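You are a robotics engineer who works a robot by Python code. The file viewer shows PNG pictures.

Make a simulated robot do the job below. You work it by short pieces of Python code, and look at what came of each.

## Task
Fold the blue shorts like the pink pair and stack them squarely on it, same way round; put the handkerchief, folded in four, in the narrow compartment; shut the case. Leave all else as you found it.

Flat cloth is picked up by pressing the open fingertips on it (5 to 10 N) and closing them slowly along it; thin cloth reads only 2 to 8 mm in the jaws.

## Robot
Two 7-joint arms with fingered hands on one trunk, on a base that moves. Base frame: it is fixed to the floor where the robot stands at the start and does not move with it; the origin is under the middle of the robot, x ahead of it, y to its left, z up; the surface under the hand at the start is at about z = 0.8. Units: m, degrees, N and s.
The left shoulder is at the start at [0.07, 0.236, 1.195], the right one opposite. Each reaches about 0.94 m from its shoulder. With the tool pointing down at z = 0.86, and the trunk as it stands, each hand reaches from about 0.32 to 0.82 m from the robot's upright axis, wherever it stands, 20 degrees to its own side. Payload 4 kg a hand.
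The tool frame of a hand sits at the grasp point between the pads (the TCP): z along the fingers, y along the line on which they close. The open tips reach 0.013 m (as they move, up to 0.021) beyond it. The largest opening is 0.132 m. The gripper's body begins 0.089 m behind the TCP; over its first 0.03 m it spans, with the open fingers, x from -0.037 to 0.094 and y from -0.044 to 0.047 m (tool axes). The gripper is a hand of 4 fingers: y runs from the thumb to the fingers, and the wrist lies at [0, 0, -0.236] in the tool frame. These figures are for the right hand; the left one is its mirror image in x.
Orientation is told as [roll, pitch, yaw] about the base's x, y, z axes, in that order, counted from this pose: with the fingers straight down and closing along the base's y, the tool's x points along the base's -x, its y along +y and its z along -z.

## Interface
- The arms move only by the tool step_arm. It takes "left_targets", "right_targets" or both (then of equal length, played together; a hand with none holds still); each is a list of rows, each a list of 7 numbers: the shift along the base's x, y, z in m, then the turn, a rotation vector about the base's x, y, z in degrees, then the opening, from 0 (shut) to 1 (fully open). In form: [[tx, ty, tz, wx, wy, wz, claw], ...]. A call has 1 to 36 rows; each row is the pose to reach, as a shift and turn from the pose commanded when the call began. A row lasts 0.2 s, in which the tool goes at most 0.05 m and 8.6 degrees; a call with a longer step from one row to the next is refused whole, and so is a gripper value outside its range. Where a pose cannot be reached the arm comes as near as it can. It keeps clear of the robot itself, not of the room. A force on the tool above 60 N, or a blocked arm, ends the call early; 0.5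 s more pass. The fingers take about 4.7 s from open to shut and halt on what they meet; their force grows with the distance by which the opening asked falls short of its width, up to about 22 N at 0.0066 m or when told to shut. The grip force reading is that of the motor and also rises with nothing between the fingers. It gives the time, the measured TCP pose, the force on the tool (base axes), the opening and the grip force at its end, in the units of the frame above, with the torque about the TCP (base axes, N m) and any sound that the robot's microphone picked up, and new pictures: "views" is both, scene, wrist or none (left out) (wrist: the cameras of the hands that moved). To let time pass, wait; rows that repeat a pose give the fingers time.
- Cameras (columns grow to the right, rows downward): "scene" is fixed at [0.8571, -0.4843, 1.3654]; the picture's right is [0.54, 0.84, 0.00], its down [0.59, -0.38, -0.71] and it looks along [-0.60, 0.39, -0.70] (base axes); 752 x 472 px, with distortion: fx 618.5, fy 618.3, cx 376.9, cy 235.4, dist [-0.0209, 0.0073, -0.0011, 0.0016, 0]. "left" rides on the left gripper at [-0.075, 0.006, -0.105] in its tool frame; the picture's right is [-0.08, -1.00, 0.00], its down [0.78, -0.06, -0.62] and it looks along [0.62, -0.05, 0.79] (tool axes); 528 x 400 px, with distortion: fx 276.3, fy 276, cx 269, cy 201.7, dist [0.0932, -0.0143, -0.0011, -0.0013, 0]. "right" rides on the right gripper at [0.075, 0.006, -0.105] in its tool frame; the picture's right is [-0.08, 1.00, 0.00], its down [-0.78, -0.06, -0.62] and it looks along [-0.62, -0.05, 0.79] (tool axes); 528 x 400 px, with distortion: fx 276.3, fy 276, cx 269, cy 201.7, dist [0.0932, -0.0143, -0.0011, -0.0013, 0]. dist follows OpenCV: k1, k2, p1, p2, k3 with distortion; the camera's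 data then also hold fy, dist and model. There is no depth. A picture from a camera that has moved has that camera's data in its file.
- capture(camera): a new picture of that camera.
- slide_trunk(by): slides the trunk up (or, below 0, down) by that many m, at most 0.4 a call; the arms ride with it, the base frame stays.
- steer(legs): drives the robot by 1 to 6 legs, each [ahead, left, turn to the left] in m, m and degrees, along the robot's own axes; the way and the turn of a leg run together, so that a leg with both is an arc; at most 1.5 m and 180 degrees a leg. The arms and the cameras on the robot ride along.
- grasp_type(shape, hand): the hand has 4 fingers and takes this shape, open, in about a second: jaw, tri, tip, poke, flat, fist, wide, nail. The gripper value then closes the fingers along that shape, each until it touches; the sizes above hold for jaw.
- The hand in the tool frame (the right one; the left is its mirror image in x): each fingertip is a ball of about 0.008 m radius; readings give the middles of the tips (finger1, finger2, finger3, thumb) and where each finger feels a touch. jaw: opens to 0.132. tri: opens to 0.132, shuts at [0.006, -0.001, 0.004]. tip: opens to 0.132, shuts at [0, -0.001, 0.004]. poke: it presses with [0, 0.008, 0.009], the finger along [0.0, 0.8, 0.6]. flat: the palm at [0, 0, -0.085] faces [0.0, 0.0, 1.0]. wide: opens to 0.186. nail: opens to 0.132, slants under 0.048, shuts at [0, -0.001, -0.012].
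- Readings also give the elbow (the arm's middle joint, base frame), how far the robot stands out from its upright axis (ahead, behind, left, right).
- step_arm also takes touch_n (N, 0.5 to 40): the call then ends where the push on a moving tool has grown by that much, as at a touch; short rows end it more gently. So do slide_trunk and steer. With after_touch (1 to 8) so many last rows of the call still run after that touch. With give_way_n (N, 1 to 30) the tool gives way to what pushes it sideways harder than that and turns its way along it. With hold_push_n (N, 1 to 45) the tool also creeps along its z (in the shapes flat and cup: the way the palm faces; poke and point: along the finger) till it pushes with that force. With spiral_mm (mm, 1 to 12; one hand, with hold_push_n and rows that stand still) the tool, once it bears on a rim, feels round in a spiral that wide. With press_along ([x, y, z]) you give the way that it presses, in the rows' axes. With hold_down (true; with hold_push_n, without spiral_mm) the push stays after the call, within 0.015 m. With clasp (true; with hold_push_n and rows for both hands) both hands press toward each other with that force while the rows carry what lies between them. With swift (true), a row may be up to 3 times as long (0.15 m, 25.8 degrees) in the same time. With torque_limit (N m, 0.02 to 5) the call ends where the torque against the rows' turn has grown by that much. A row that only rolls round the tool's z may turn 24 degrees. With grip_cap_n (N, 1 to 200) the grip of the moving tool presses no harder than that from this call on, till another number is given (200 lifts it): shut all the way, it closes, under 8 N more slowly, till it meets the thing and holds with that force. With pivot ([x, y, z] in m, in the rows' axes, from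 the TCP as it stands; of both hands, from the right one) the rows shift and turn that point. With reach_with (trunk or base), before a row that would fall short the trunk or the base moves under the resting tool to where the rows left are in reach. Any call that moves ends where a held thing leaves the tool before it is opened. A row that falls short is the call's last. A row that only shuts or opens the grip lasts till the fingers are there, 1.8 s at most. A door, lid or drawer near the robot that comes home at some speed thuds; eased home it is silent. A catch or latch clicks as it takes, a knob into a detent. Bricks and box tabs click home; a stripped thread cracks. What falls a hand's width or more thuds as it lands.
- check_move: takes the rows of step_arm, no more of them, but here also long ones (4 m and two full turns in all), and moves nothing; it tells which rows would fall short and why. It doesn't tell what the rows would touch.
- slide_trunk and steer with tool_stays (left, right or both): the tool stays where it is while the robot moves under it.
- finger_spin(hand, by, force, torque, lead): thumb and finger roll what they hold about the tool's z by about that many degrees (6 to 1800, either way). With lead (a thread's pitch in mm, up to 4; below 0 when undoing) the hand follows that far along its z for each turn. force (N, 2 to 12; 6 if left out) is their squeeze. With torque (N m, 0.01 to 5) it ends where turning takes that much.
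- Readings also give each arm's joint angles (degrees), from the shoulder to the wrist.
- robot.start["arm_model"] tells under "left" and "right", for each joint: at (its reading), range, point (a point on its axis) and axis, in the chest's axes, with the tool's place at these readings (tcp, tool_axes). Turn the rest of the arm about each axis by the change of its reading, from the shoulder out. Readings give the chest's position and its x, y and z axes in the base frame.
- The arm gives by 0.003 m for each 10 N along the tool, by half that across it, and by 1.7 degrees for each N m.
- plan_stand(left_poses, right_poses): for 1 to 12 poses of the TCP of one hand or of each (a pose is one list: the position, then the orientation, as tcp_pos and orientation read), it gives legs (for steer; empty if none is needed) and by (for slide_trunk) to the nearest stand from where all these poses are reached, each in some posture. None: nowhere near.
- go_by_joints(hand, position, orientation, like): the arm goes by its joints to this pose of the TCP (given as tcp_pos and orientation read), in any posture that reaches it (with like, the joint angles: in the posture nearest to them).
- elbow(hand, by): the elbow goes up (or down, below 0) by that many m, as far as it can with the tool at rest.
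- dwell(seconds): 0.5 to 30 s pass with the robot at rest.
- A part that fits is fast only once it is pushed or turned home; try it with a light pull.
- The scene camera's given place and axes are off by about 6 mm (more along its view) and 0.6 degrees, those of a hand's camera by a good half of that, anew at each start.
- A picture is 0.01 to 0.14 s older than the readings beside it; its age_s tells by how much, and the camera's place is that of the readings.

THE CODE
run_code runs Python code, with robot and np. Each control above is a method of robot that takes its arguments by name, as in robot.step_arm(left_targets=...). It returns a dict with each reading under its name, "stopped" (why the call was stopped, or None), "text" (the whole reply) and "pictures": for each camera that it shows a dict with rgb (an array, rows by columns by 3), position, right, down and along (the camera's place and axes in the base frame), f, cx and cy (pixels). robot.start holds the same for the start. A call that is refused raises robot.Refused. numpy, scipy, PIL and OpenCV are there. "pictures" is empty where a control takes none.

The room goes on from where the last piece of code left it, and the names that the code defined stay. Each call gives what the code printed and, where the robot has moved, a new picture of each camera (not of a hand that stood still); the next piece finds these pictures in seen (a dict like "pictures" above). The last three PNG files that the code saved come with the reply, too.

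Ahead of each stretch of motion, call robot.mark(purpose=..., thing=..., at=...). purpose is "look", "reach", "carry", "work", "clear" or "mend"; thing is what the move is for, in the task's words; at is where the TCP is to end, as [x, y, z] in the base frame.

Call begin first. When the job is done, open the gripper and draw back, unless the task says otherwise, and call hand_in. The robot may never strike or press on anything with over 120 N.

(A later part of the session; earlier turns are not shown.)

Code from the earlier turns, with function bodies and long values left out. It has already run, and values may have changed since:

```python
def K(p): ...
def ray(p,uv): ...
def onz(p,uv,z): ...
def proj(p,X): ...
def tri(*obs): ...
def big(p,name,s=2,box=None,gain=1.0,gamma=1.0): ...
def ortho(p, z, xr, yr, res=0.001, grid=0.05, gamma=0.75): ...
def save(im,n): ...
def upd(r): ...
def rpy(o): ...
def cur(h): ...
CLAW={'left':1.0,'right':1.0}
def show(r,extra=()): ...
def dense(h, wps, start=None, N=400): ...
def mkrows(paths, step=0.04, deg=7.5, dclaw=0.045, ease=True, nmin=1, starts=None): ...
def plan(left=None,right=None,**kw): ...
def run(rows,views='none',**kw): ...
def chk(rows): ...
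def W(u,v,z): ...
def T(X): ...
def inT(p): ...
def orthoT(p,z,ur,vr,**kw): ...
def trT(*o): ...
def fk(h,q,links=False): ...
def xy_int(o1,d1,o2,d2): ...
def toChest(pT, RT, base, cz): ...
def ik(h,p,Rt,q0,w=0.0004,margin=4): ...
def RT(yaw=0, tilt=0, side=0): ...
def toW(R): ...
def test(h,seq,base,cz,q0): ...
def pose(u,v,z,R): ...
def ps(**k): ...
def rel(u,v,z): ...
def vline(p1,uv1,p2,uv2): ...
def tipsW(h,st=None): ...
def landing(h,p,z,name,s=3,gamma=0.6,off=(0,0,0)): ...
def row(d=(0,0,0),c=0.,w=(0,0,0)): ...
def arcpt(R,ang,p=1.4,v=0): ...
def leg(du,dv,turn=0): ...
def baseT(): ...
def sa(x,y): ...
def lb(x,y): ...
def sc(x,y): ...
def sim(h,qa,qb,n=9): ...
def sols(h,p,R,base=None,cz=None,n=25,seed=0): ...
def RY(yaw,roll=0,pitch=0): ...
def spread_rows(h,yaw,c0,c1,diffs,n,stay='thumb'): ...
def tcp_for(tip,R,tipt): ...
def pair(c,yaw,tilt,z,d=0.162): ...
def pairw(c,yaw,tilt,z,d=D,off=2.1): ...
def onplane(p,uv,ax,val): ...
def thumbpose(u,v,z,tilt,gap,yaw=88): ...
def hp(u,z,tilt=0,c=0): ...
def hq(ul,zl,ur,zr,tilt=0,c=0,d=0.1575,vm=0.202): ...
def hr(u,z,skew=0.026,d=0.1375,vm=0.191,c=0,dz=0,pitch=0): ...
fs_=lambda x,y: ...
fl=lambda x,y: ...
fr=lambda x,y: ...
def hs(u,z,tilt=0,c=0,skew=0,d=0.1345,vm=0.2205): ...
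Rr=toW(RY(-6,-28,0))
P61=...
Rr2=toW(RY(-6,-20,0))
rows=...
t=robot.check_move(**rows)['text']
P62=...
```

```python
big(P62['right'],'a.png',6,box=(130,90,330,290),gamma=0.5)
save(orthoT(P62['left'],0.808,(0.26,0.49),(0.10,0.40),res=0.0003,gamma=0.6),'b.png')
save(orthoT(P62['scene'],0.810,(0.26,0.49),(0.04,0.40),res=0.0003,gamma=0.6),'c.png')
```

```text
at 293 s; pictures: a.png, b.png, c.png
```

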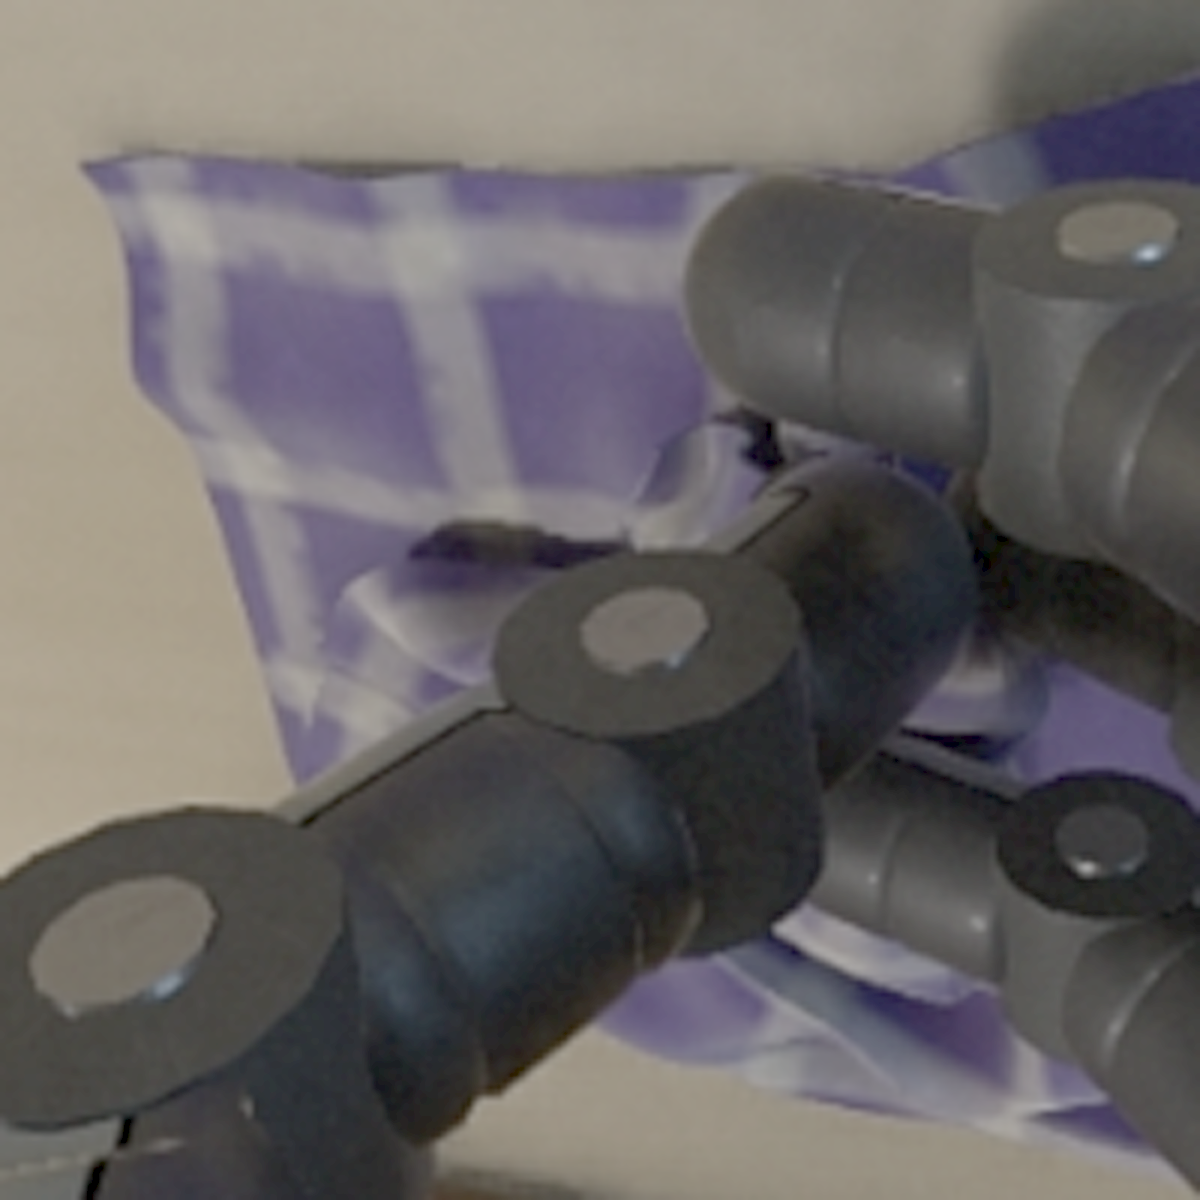

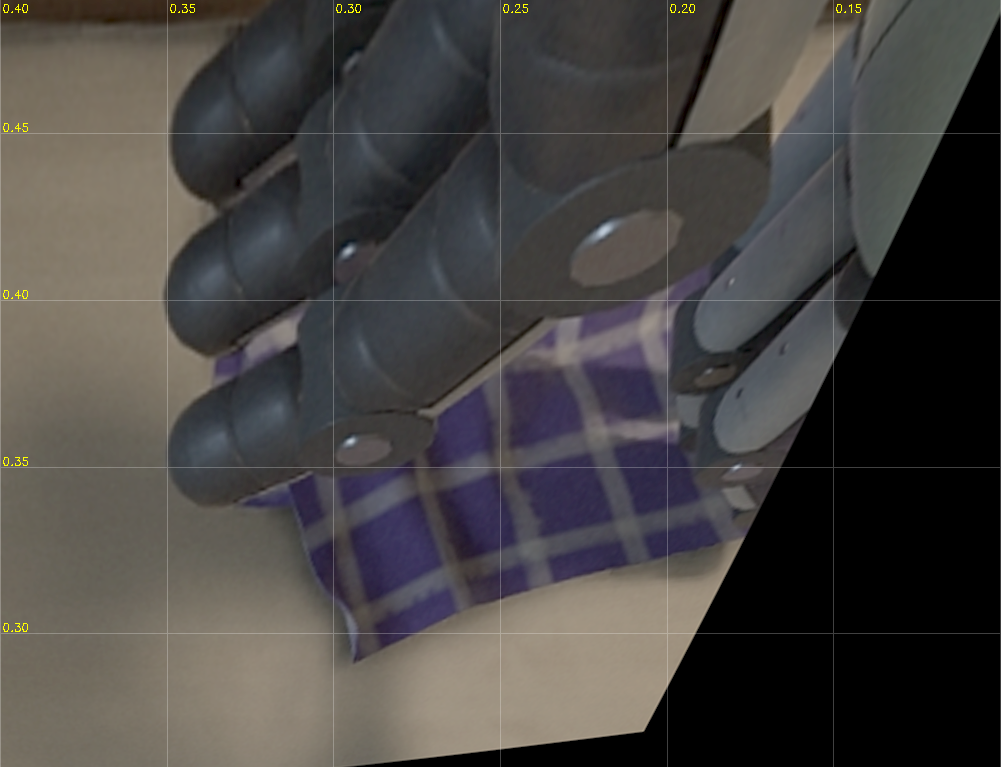

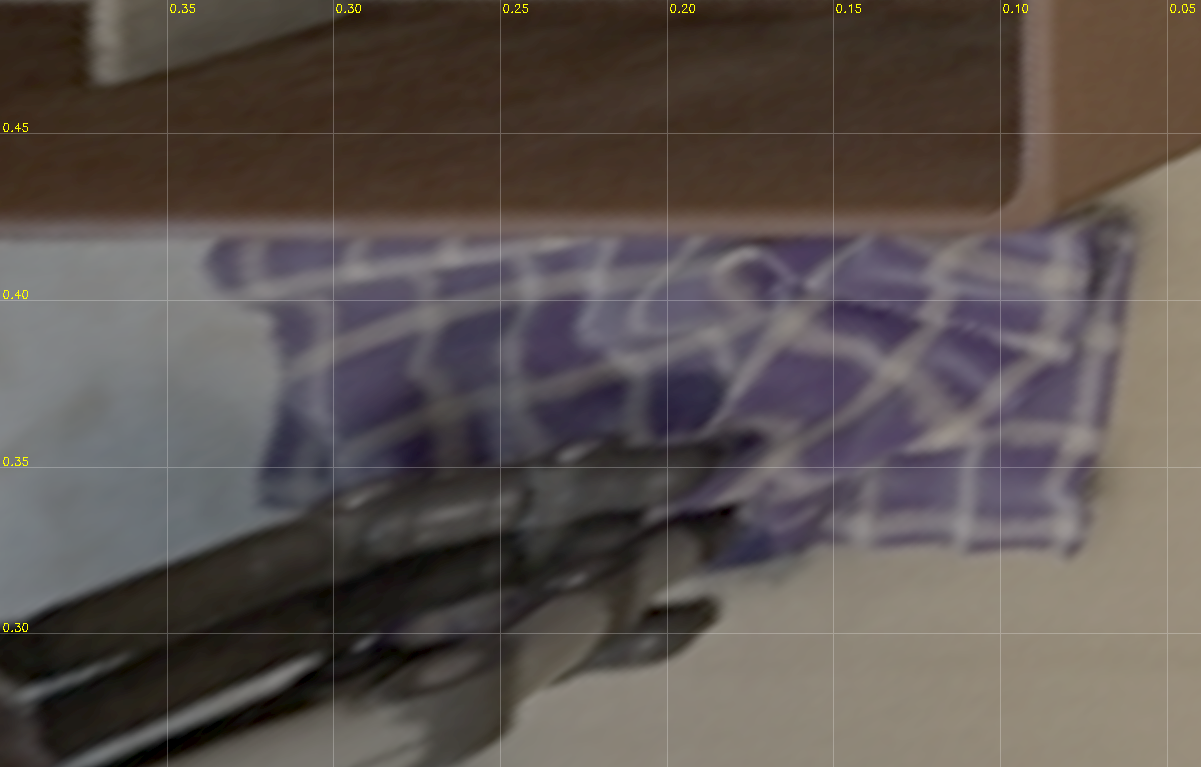

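```python
robot.mark(purpose='mend',thing='handkerchief',at=list(W(0.362,0.193,0.833)))
rows=plan(right=[(W(0.362,0.193,0.833),toW(RY(-6,-17,0)),0)],step=0.009,deg=7)
t=robot.check_move(**rows)['text']; print(len(rows['right_targets']),t[:400])
if t.startswith('every'):
    r=run(rows,views='both'); show(r); P63=r['pictures']
    P63.update(robot.capture(camera='left')['pictures'])
    big(P63['scene'],'a.png',9,box=(505,60,650,175),gamma=0.65); big(P63['right'],'b.png',6,box=(110,70,330,270),gamma=0.5); big(P63['left'],'c.png',2,gamma=0.7)
```

```text
4 every row is in reach
right fingertips at the last pose, as now bent (base frame): [[0.3, 0.248, 0.831], [0.323, 0.262, 0.822], [0.346, 0.25, 0.832], [0.323, 0.25, 0.832]]
t 294.0 stopped: None
left tcp_pos=[0.2438, 0.4343, 0.9307] orientation=[1.3, 0.0, -170.2] force=[0.1, -0.1, -0.1] finger_gap=0.0396 grasp_force=0.0 joint angles=[113.5, 31.1, -117.4, 93.8, -72.9, 19.6, 48.4] elbow=[-0.0231, 0.5411, 1.3069]
right tcp_pos=[0.3225, 0.2523, 0.8327] orientation=[-17.2, -0.1, 3.8] force=[-0.8, 0.5, 0.6] finger_gap=0.0 grasp_force=16.0 joint angles=[101.8, -18.2, -135.5, 54.6, -73.5, 36.7, 86.6] elbow=[0.1931, 0.092, 1.2401]
base [-0.21, 0.0403, 22.3] chest [-0.2051, 0.0449, 1.1956]
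right joints allow a turn about the tool's z of [90.0, -270.0]
at 294 s; pictures: scene, right, a.png, b.png, c.png
```

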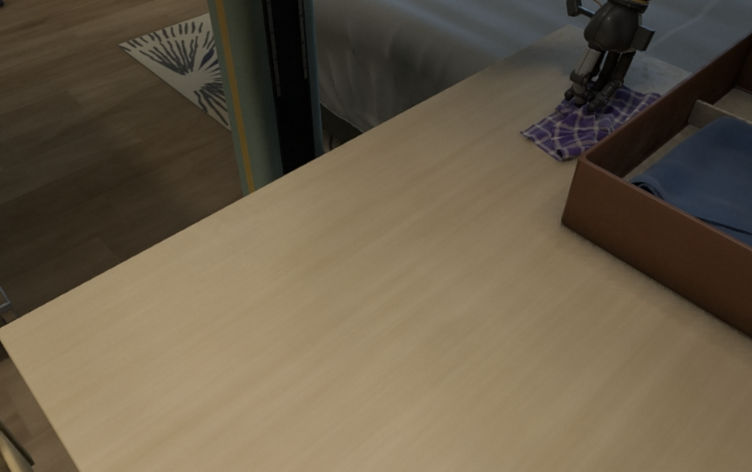

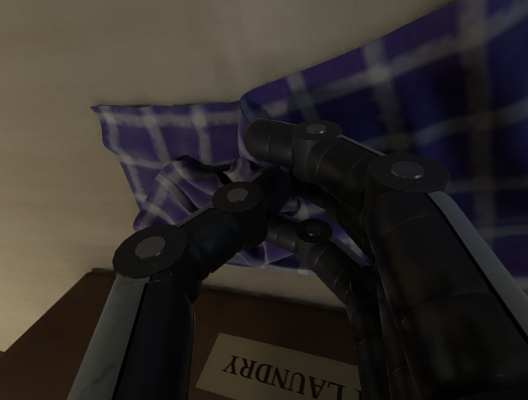

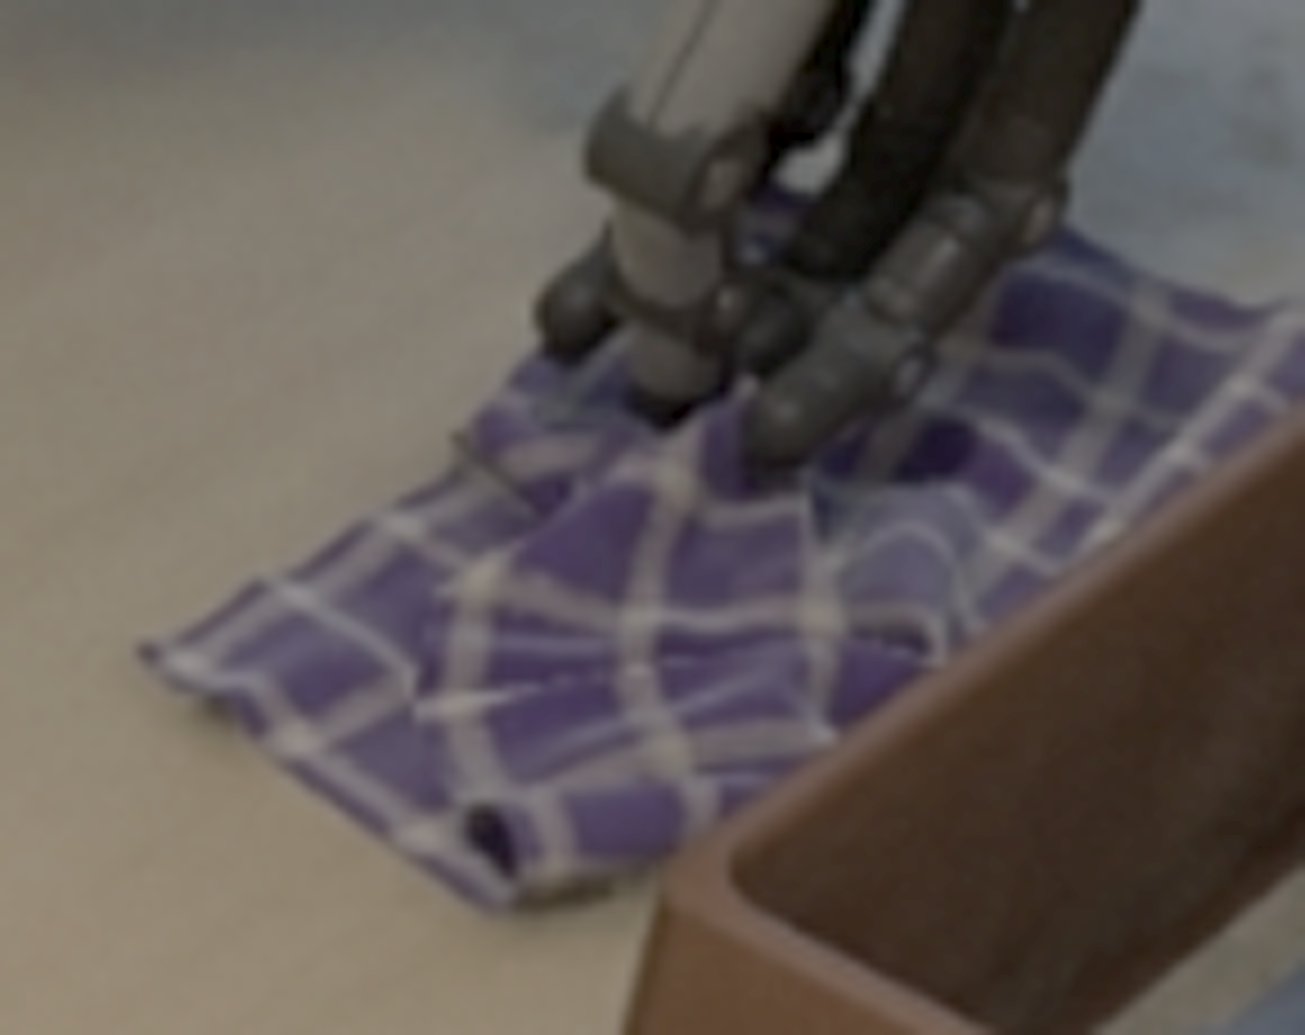

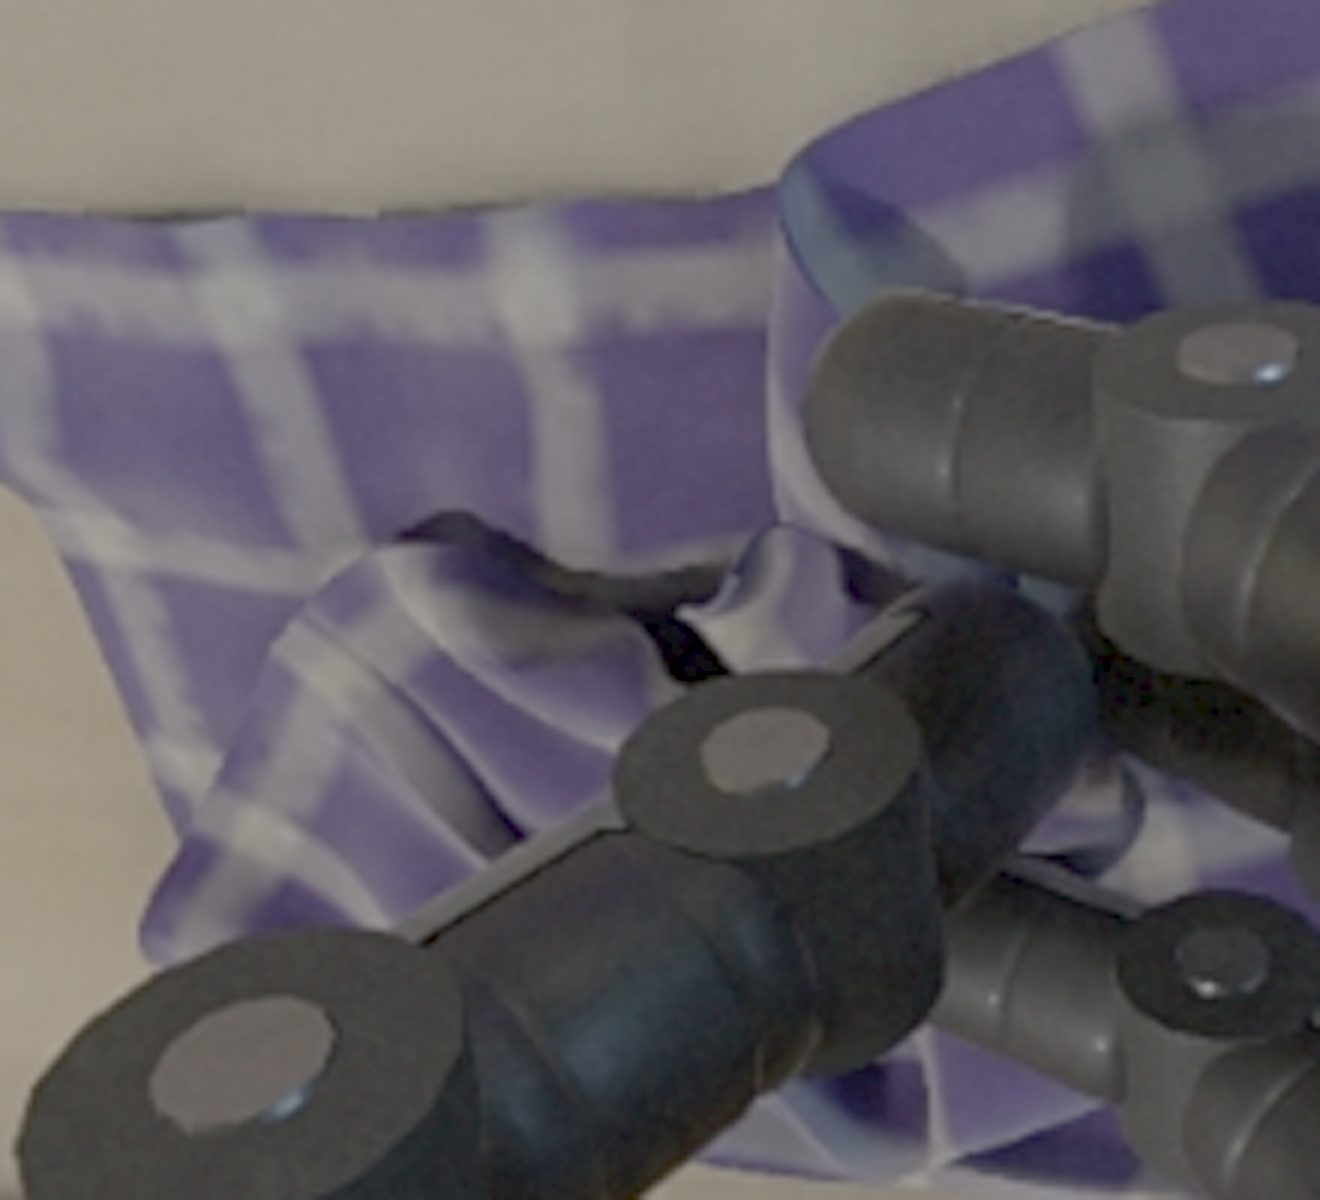

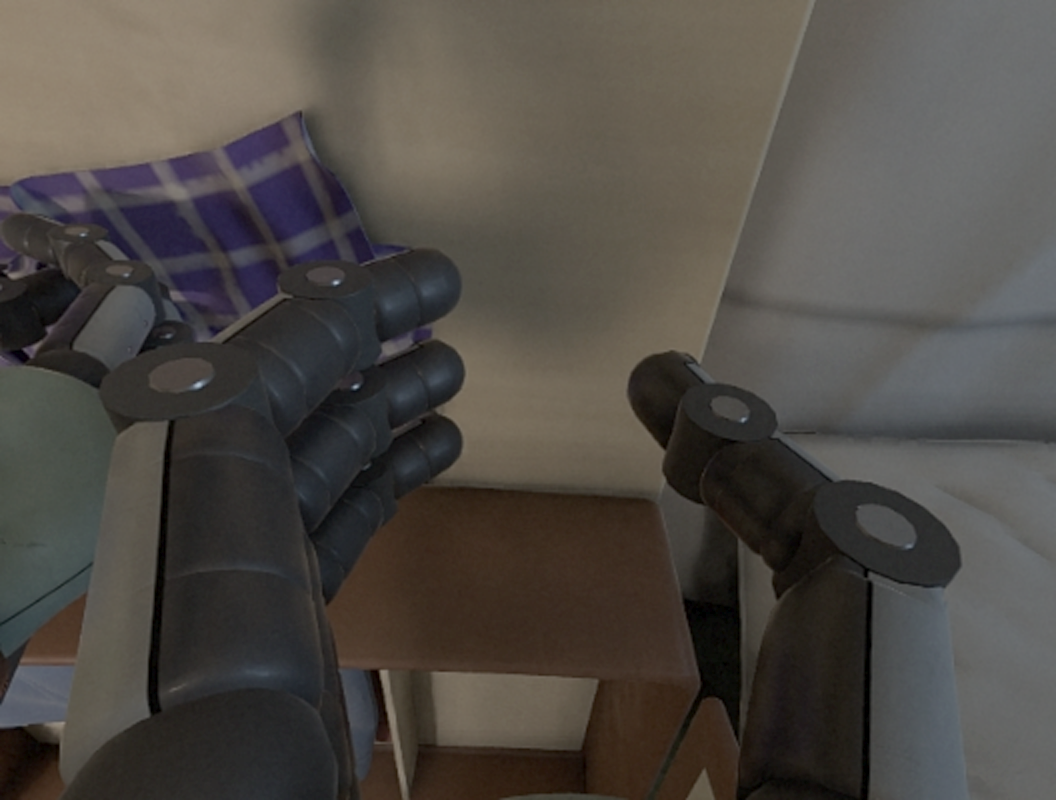

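```python
robot.mark(purpose='mend',thing='handkerchief',at=list(W(0.345,0.118,0.842)))
rows=plan(right=[(W(0.358,0.17,0.838),toW(RY(-6,-12,0)),0),(W(0.352,0.14,0.842),toW(RY(-6,-5,0)),0),(W(0.345,0.118,0.842),toW(RY(-6,0,0)),0)],
          left=[(W(0.315,0.37,0.92),None,0.29),(W(0.315,0.325,0.89),toW(RY(185,0,0)),0.28),(W(0.315,0.28,0.855),toW(RY(192,0,0)),0.275)],step=0.02,deg=7)
t=robot.check_move(**rows)['text']; print(len(rows['right_targets']),t[:600])
if t.startswith('every'):
    r=run(rows,views='both'); show(r); P64=r['pictures']
    big(P64['scene'],'a.png',9,box=(505,60,650,175),gamma=0.65); big(P64['right'],'b.png',2,gamma=0.6); landing('left',P64['left'],0.806,'c.png',s=2)
```

```text
8 every row is in reach
left fingertips at the last pose, as now bent (base frame): [[0.251, 0.295, 0.85], [0.272, 0.305, 0.85], [0.293, 0.313, 0.85], [0.25, 0.358, 0.851]]
right fingertips at the last pose, as now bent (base frame): [[0.297, 0.172, 0.84], [0.319, 0.189, 0.835], [0.343, 0.174, 0.84], [0.32, 0.174, 0.841]]
t 296.6 stopped: None
left tcp_pos=[0.2617, 0.3293, 0.8548] orientation=[0.1, 0.1, -157.8] force=[0.1, -0.1, -0.3] finger_gap=0.0369 grasp_force=0.1 joint angles=[103.2, 18.8, -114.2, 92.9, -69.4, 11.1, 73.3] elbow=[0.041, 0.491, 1.2601]
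right tcp_pos=[0.32, 0.176, 0.8421] orientation=[0.0, 0.0, 4.0] force=[-0.6, 0.6, 0.6] finger_gap=0.0 grasp_force=16.1 joint angles=[107.7, 14.5, -123.5, 94.0, -59.9, 14.9, 96.8] elbow=[0.2759, -0.081, 1.2842]
base [-0.21, 0.0403, 22.3] chest [-0.2043, 0.0434, 1.1956]
left joints allow a turn about the tool's z of [260.0, -100.0]
right joints allow a turn about the tool's z of [80.0, -280.0]
at 297 s; pictures: scene, right, left, a.png, b.png, c.png
```

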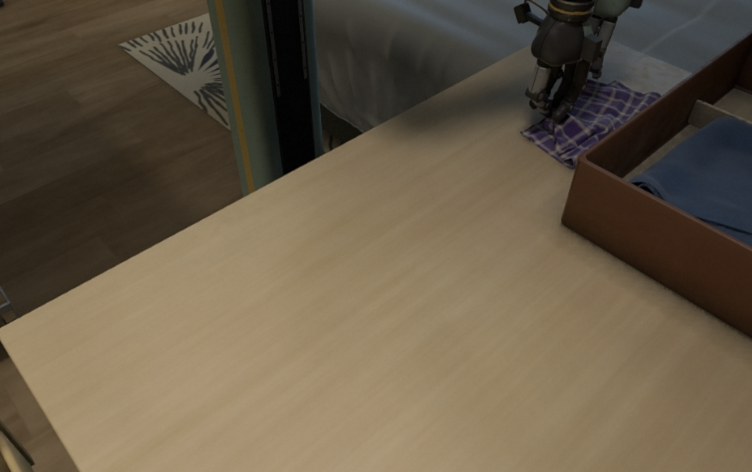

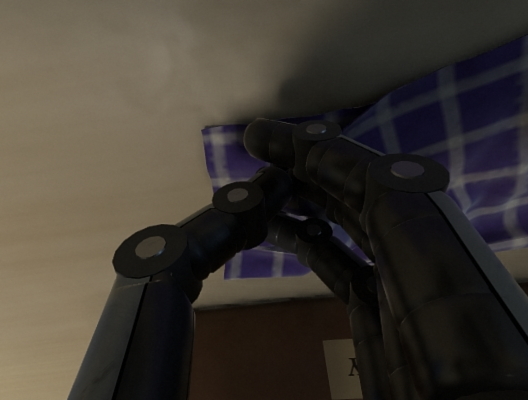

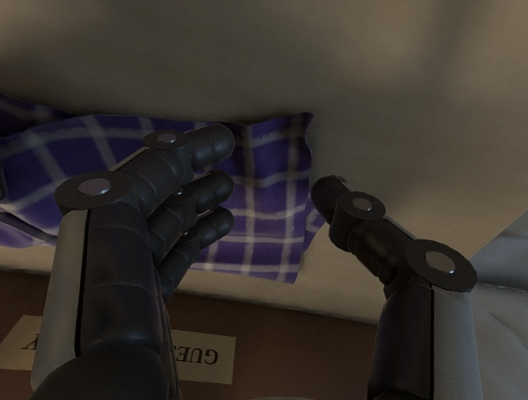

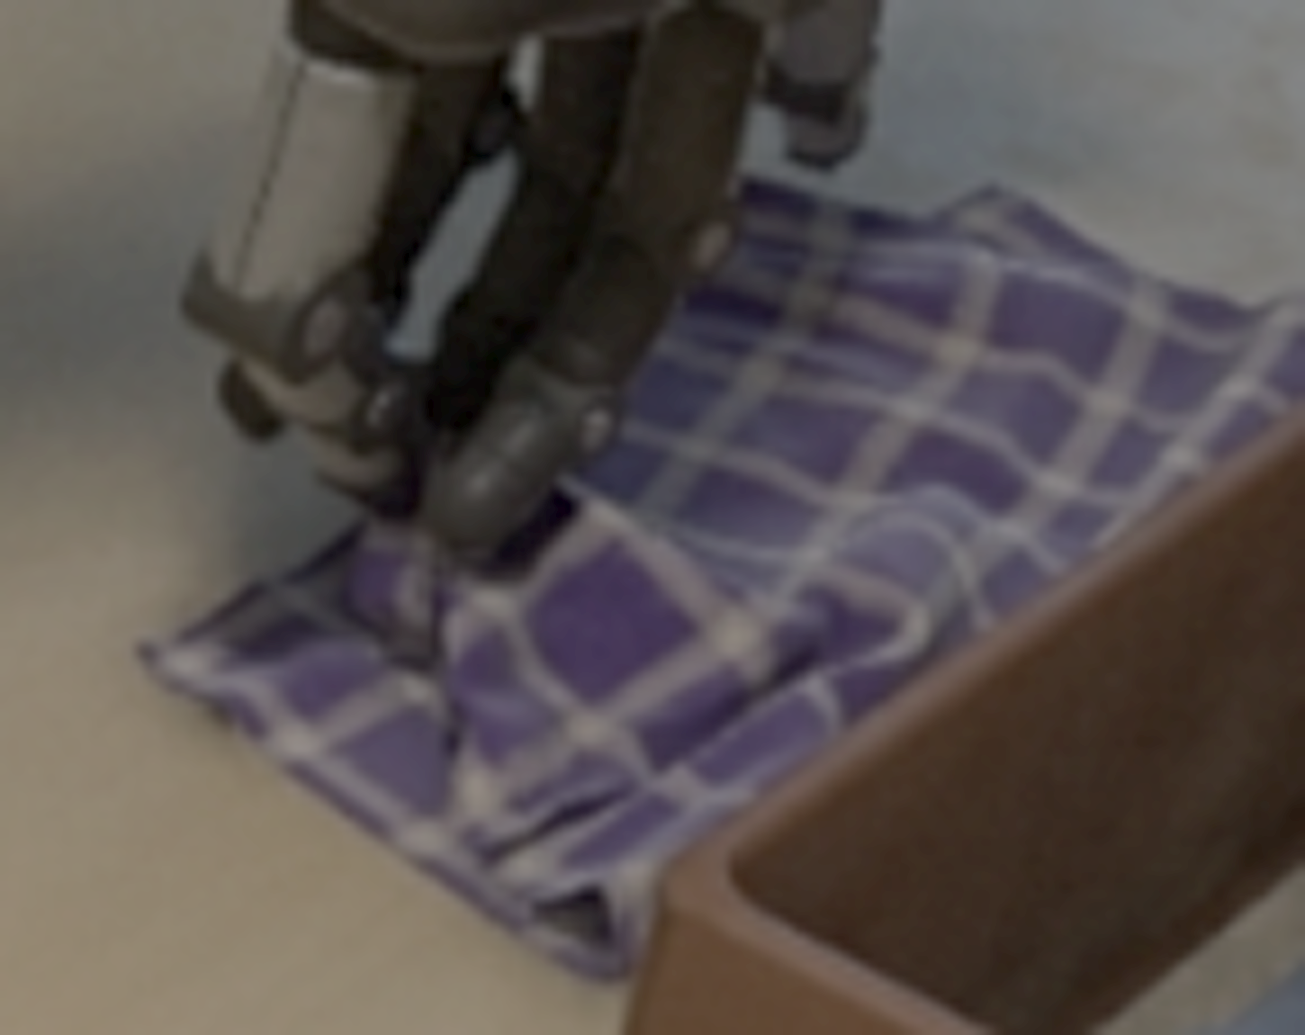

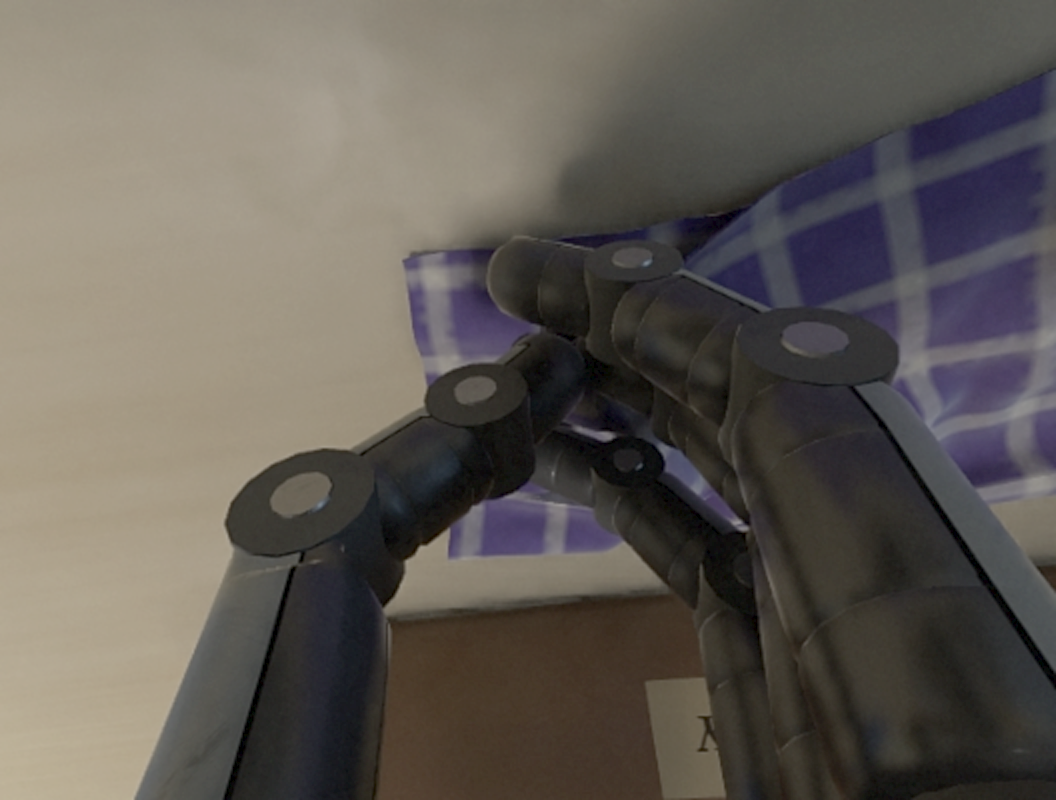

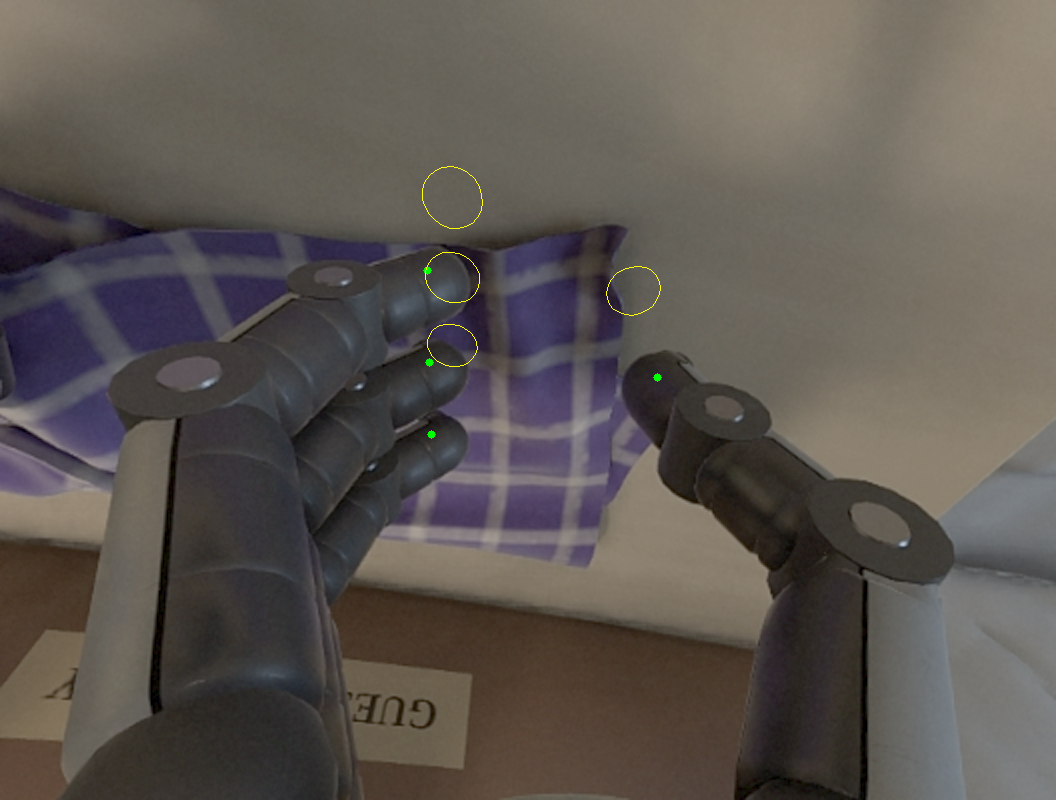

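```python
robot.mark(purpose='mend',thing='handkerchief',at=list(W(0.3225,0.254,0.815)))
rows=plan(left=[(W(0.319,0.271,0.835),None,0.275),(W(0.319,0.271,0.821),None,0.275)],right=[(W(0.345,0.113,0.842),None,0),(W(0.345,0.110,0.842),None,0)],step=0.015)
print(robot.check_move(**rows)['text'][:100]); r=run(rows,views='wrist'); landing('left',r['pictures']['left'],0.806,'a.png',s=2)
r=robot.step_arm(left_targets=[row((0,0,-0.003),0.275)]*4,hold_push_n=6,grip_cap_n=14,views='none'); upd(r); show(r)
cl=[0.235,0.195,0.155,0.115,0.0,0.0,0.0,0.0,0.0]
ds=[(0.275-c)*0.066 for c in [0.235,0.195,0.155,0.115,0.075,0.035,0.02,0.02,0.02]]
r=robot.step_arm(left_targets=[row((0.208*d,-0.978*d,0),c) for d,c in zip(ds,cl)],hold_push_n=6,views='wrist'); upd(r); CLAW['left']=0.0; show(r)
big(r['pictures']['left'],'b.png',2,gamma=0.7)
```

```text
every row is in reach
left fingertips at the last pose, as now bent (base frame): [[0.255, 0.29, 0.8
t 298.8 stopped: None
left tcp_pos=[0.267, 0.322, 0.8162] orientation=[0.0, 0.2, -157.8] force=[-1.5, -0.4, 7.2] finger_gap=0.0369 grasp_force=0.0 joint angles=[98.8, 16.6, -115.4, 89.3, -67.0, 8.3, 72.4] elbow=[0.0519, 0.481, 1.235]
right tcp_pos=[0.3206, 0.1673, 0.8419] orientation=[0.0, 0.0, 4.0] force=[-0.7, 0.5, 0.3] finger_gap=0.0 grasp_force=16.1 joint angles=[107.8, 15.8, -123.7, 95.1, -59.9, 14.5, 96.4] elbow=[0.2772, -0.088, 1.284]
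base [-0.21, 0.0403, 22.3] chest [-0.2051, 0.0428, 1.1958]
left_mean force [-0.65, -0.17, 5.04]
left_touch [[-0.0261, 0.0259, 0.0151], None, None, None]
right_mean force [-0.67, 0.49, 0.46]
left joints allow a turn about the tool's z of [260.0, -100.0]
t 301.1 stopped: None
left tcp_pos=[0.2736, 0.3075, 0.8144] orientation=[0.1, 0.2, -157.8] force=[-0.8, 1.8, 8.0] finger_gap=0.0075 grasp_force=13.6 joint angles=[98.1, 14.4, -114.8, 87.8, -67.3, 8.3, 73.2] elbow=[0.0602, 0.4699, 1.2321]
right tcp_pos=[0.3206, 0.1675, 0.8419] orientation=[0.0, 0.0, 4.0] force=[-0.7, 0.5, 0.5] finger_gap=0.0 grasp_force=15.5 joint angles=[107.8, 15.8, -123.7, 95.1, -59.9, 14.5, 96.4] elbow=[0.2772, -0.088, 1.284]
base [-0.21, 0.0404, 22.3] chest [-0.2051, 0.043, 1.1958]
left_mean force [-0.87, 1.61, 7.92]
right_mean force [-0.7, 0.51, 0.5]
left joints allow a turn about the tool's z of [260.0, -100.0]
at 301 s; pictures: scene, right, left, a.png, b.png
```

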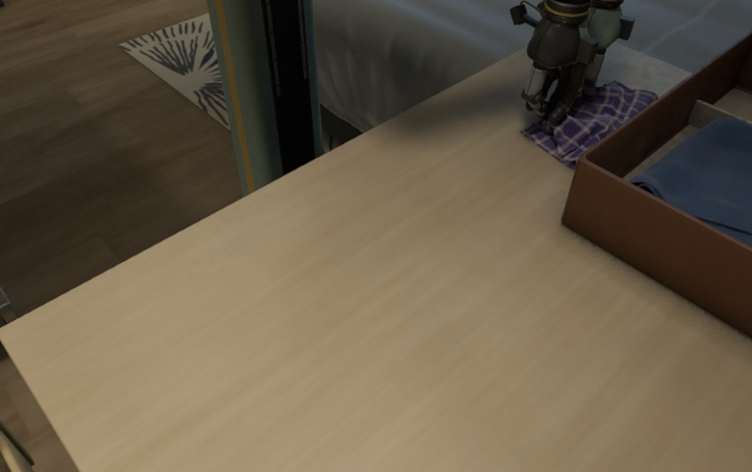

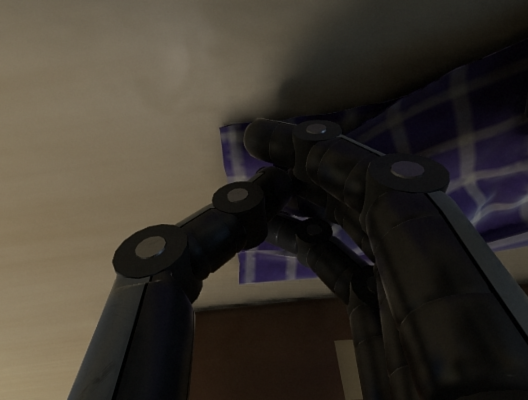

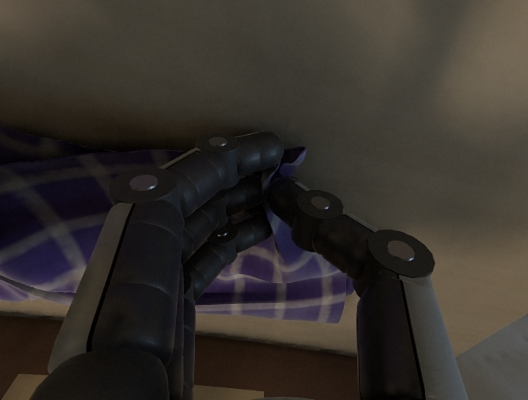

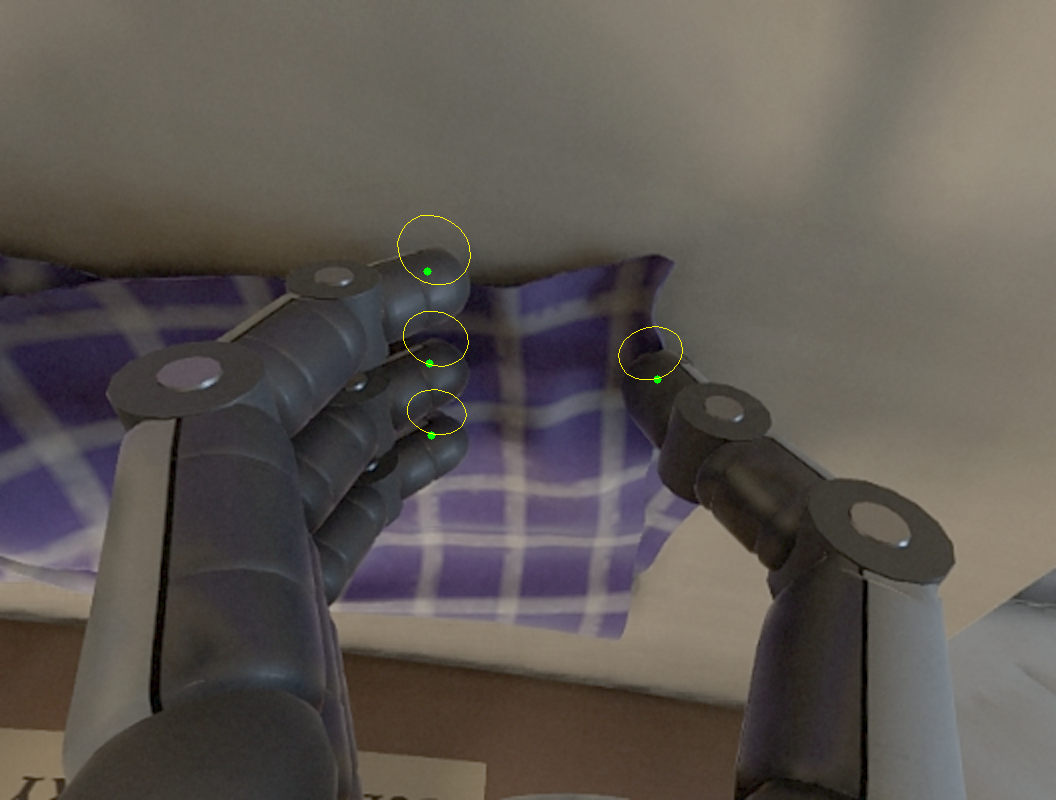

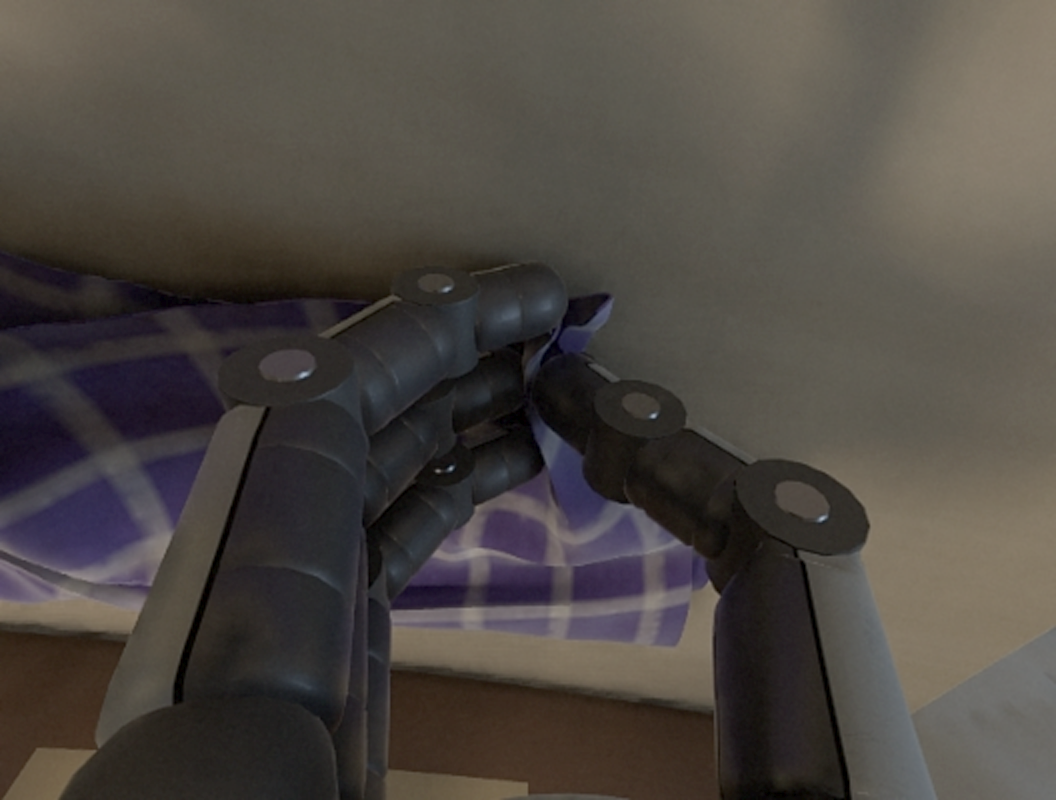

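```python
robot.mark(purpose='work',thing='handkerchief',at=list(W(0.345,0.205,0.835)))
RL=toW(RY(180,0,0))
rows=plan(left=[(W(0.328,0.262,0.842),toW(RY(189,0,0)),0),(W(0.36,0.282,0.885),toW(RY(183,0,0)),0),(W(0.405,0.288,0.914),RL,0),(W(0.435,0.289,0.918),RL,0),(W(0.432,0.289,0.897),RL,0),(W(0.41,0.289,0.882),RL,0),(W(0.385,0.289,0.862),RL,0),(W(0.366,0.289,0.844),RL,0),(W(0.358,0.289,0.834),RL,0)],
          right=[(W(0.347,0.111,0.85),None,0),(W(0.365,0.116,0.89),None,0),(W(0.405,0.12,0.92),None,0),(W(0.435,0.121,0.925),None,0),(W(0.432,0.121,0.90),None,0),(W(0.41,0.121,0.883),None,0),(W(0.378,0.121,0.862),None,0),(W(0.348,0.12,0.846),None,0),(W(0.337,0.119,0.838),None,0)],step=0.016)
t=robot.check_move(**rows)['text']; print(len(rows['left_targets']),t[:100])
if t.startswith('every'):
    r=run(rows,views='both'); show(r); P65=r['pictures']
    big(P65['scene'],'a.png',9,box=(505,60,660,175),gamma=0.65); big(P65['left'],'b.png',2,gamma=0.6); big(P65['right'],'c.png',2,gamma=0.6)
```

```text
21 every row is in reach
left fingertips at the last pose, as now bent (base frame): [[0.28, 0.338, 0.8
t 305.8 stopped: None
left tcp_pos=[0.3023, 0.3452, 0.831] orientation=[-0.3, -0.2, -169.8] force=[0.2, -2.7, -0.1] finger_gap=0.0 grasp_force=13.8 joint angles=[100.5, 13.6, -117.6, 79.6, -67.2, 14.2, 54.2] elbow=[0.06, 0.4658, 1.2439]
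right tcp_pos=[0.3118, 0.1771, 0.8377] orientation=[0.2, 0.0, 4.0] force=[-0.5, 3.1, 0.4] finger_gap=0.0 grasp_force=15.7 joint angles=[107.0, 14.7, -122.8, 95.3, -60.2, 13.6, 97.9] elbow=[0.2771, -0.081, 1.2799]
base [-0.21, 0.0403, 22.3] chest [-0.2041, 0.0433, 1.196]
left joints allow a turn about the tool's z of [240.0, -120.0]
right joints allow a turn about the tool's z of [80.0, -280.0]
at 306 s; pictures: scene, right, left, a.png, b.png, c.png
```

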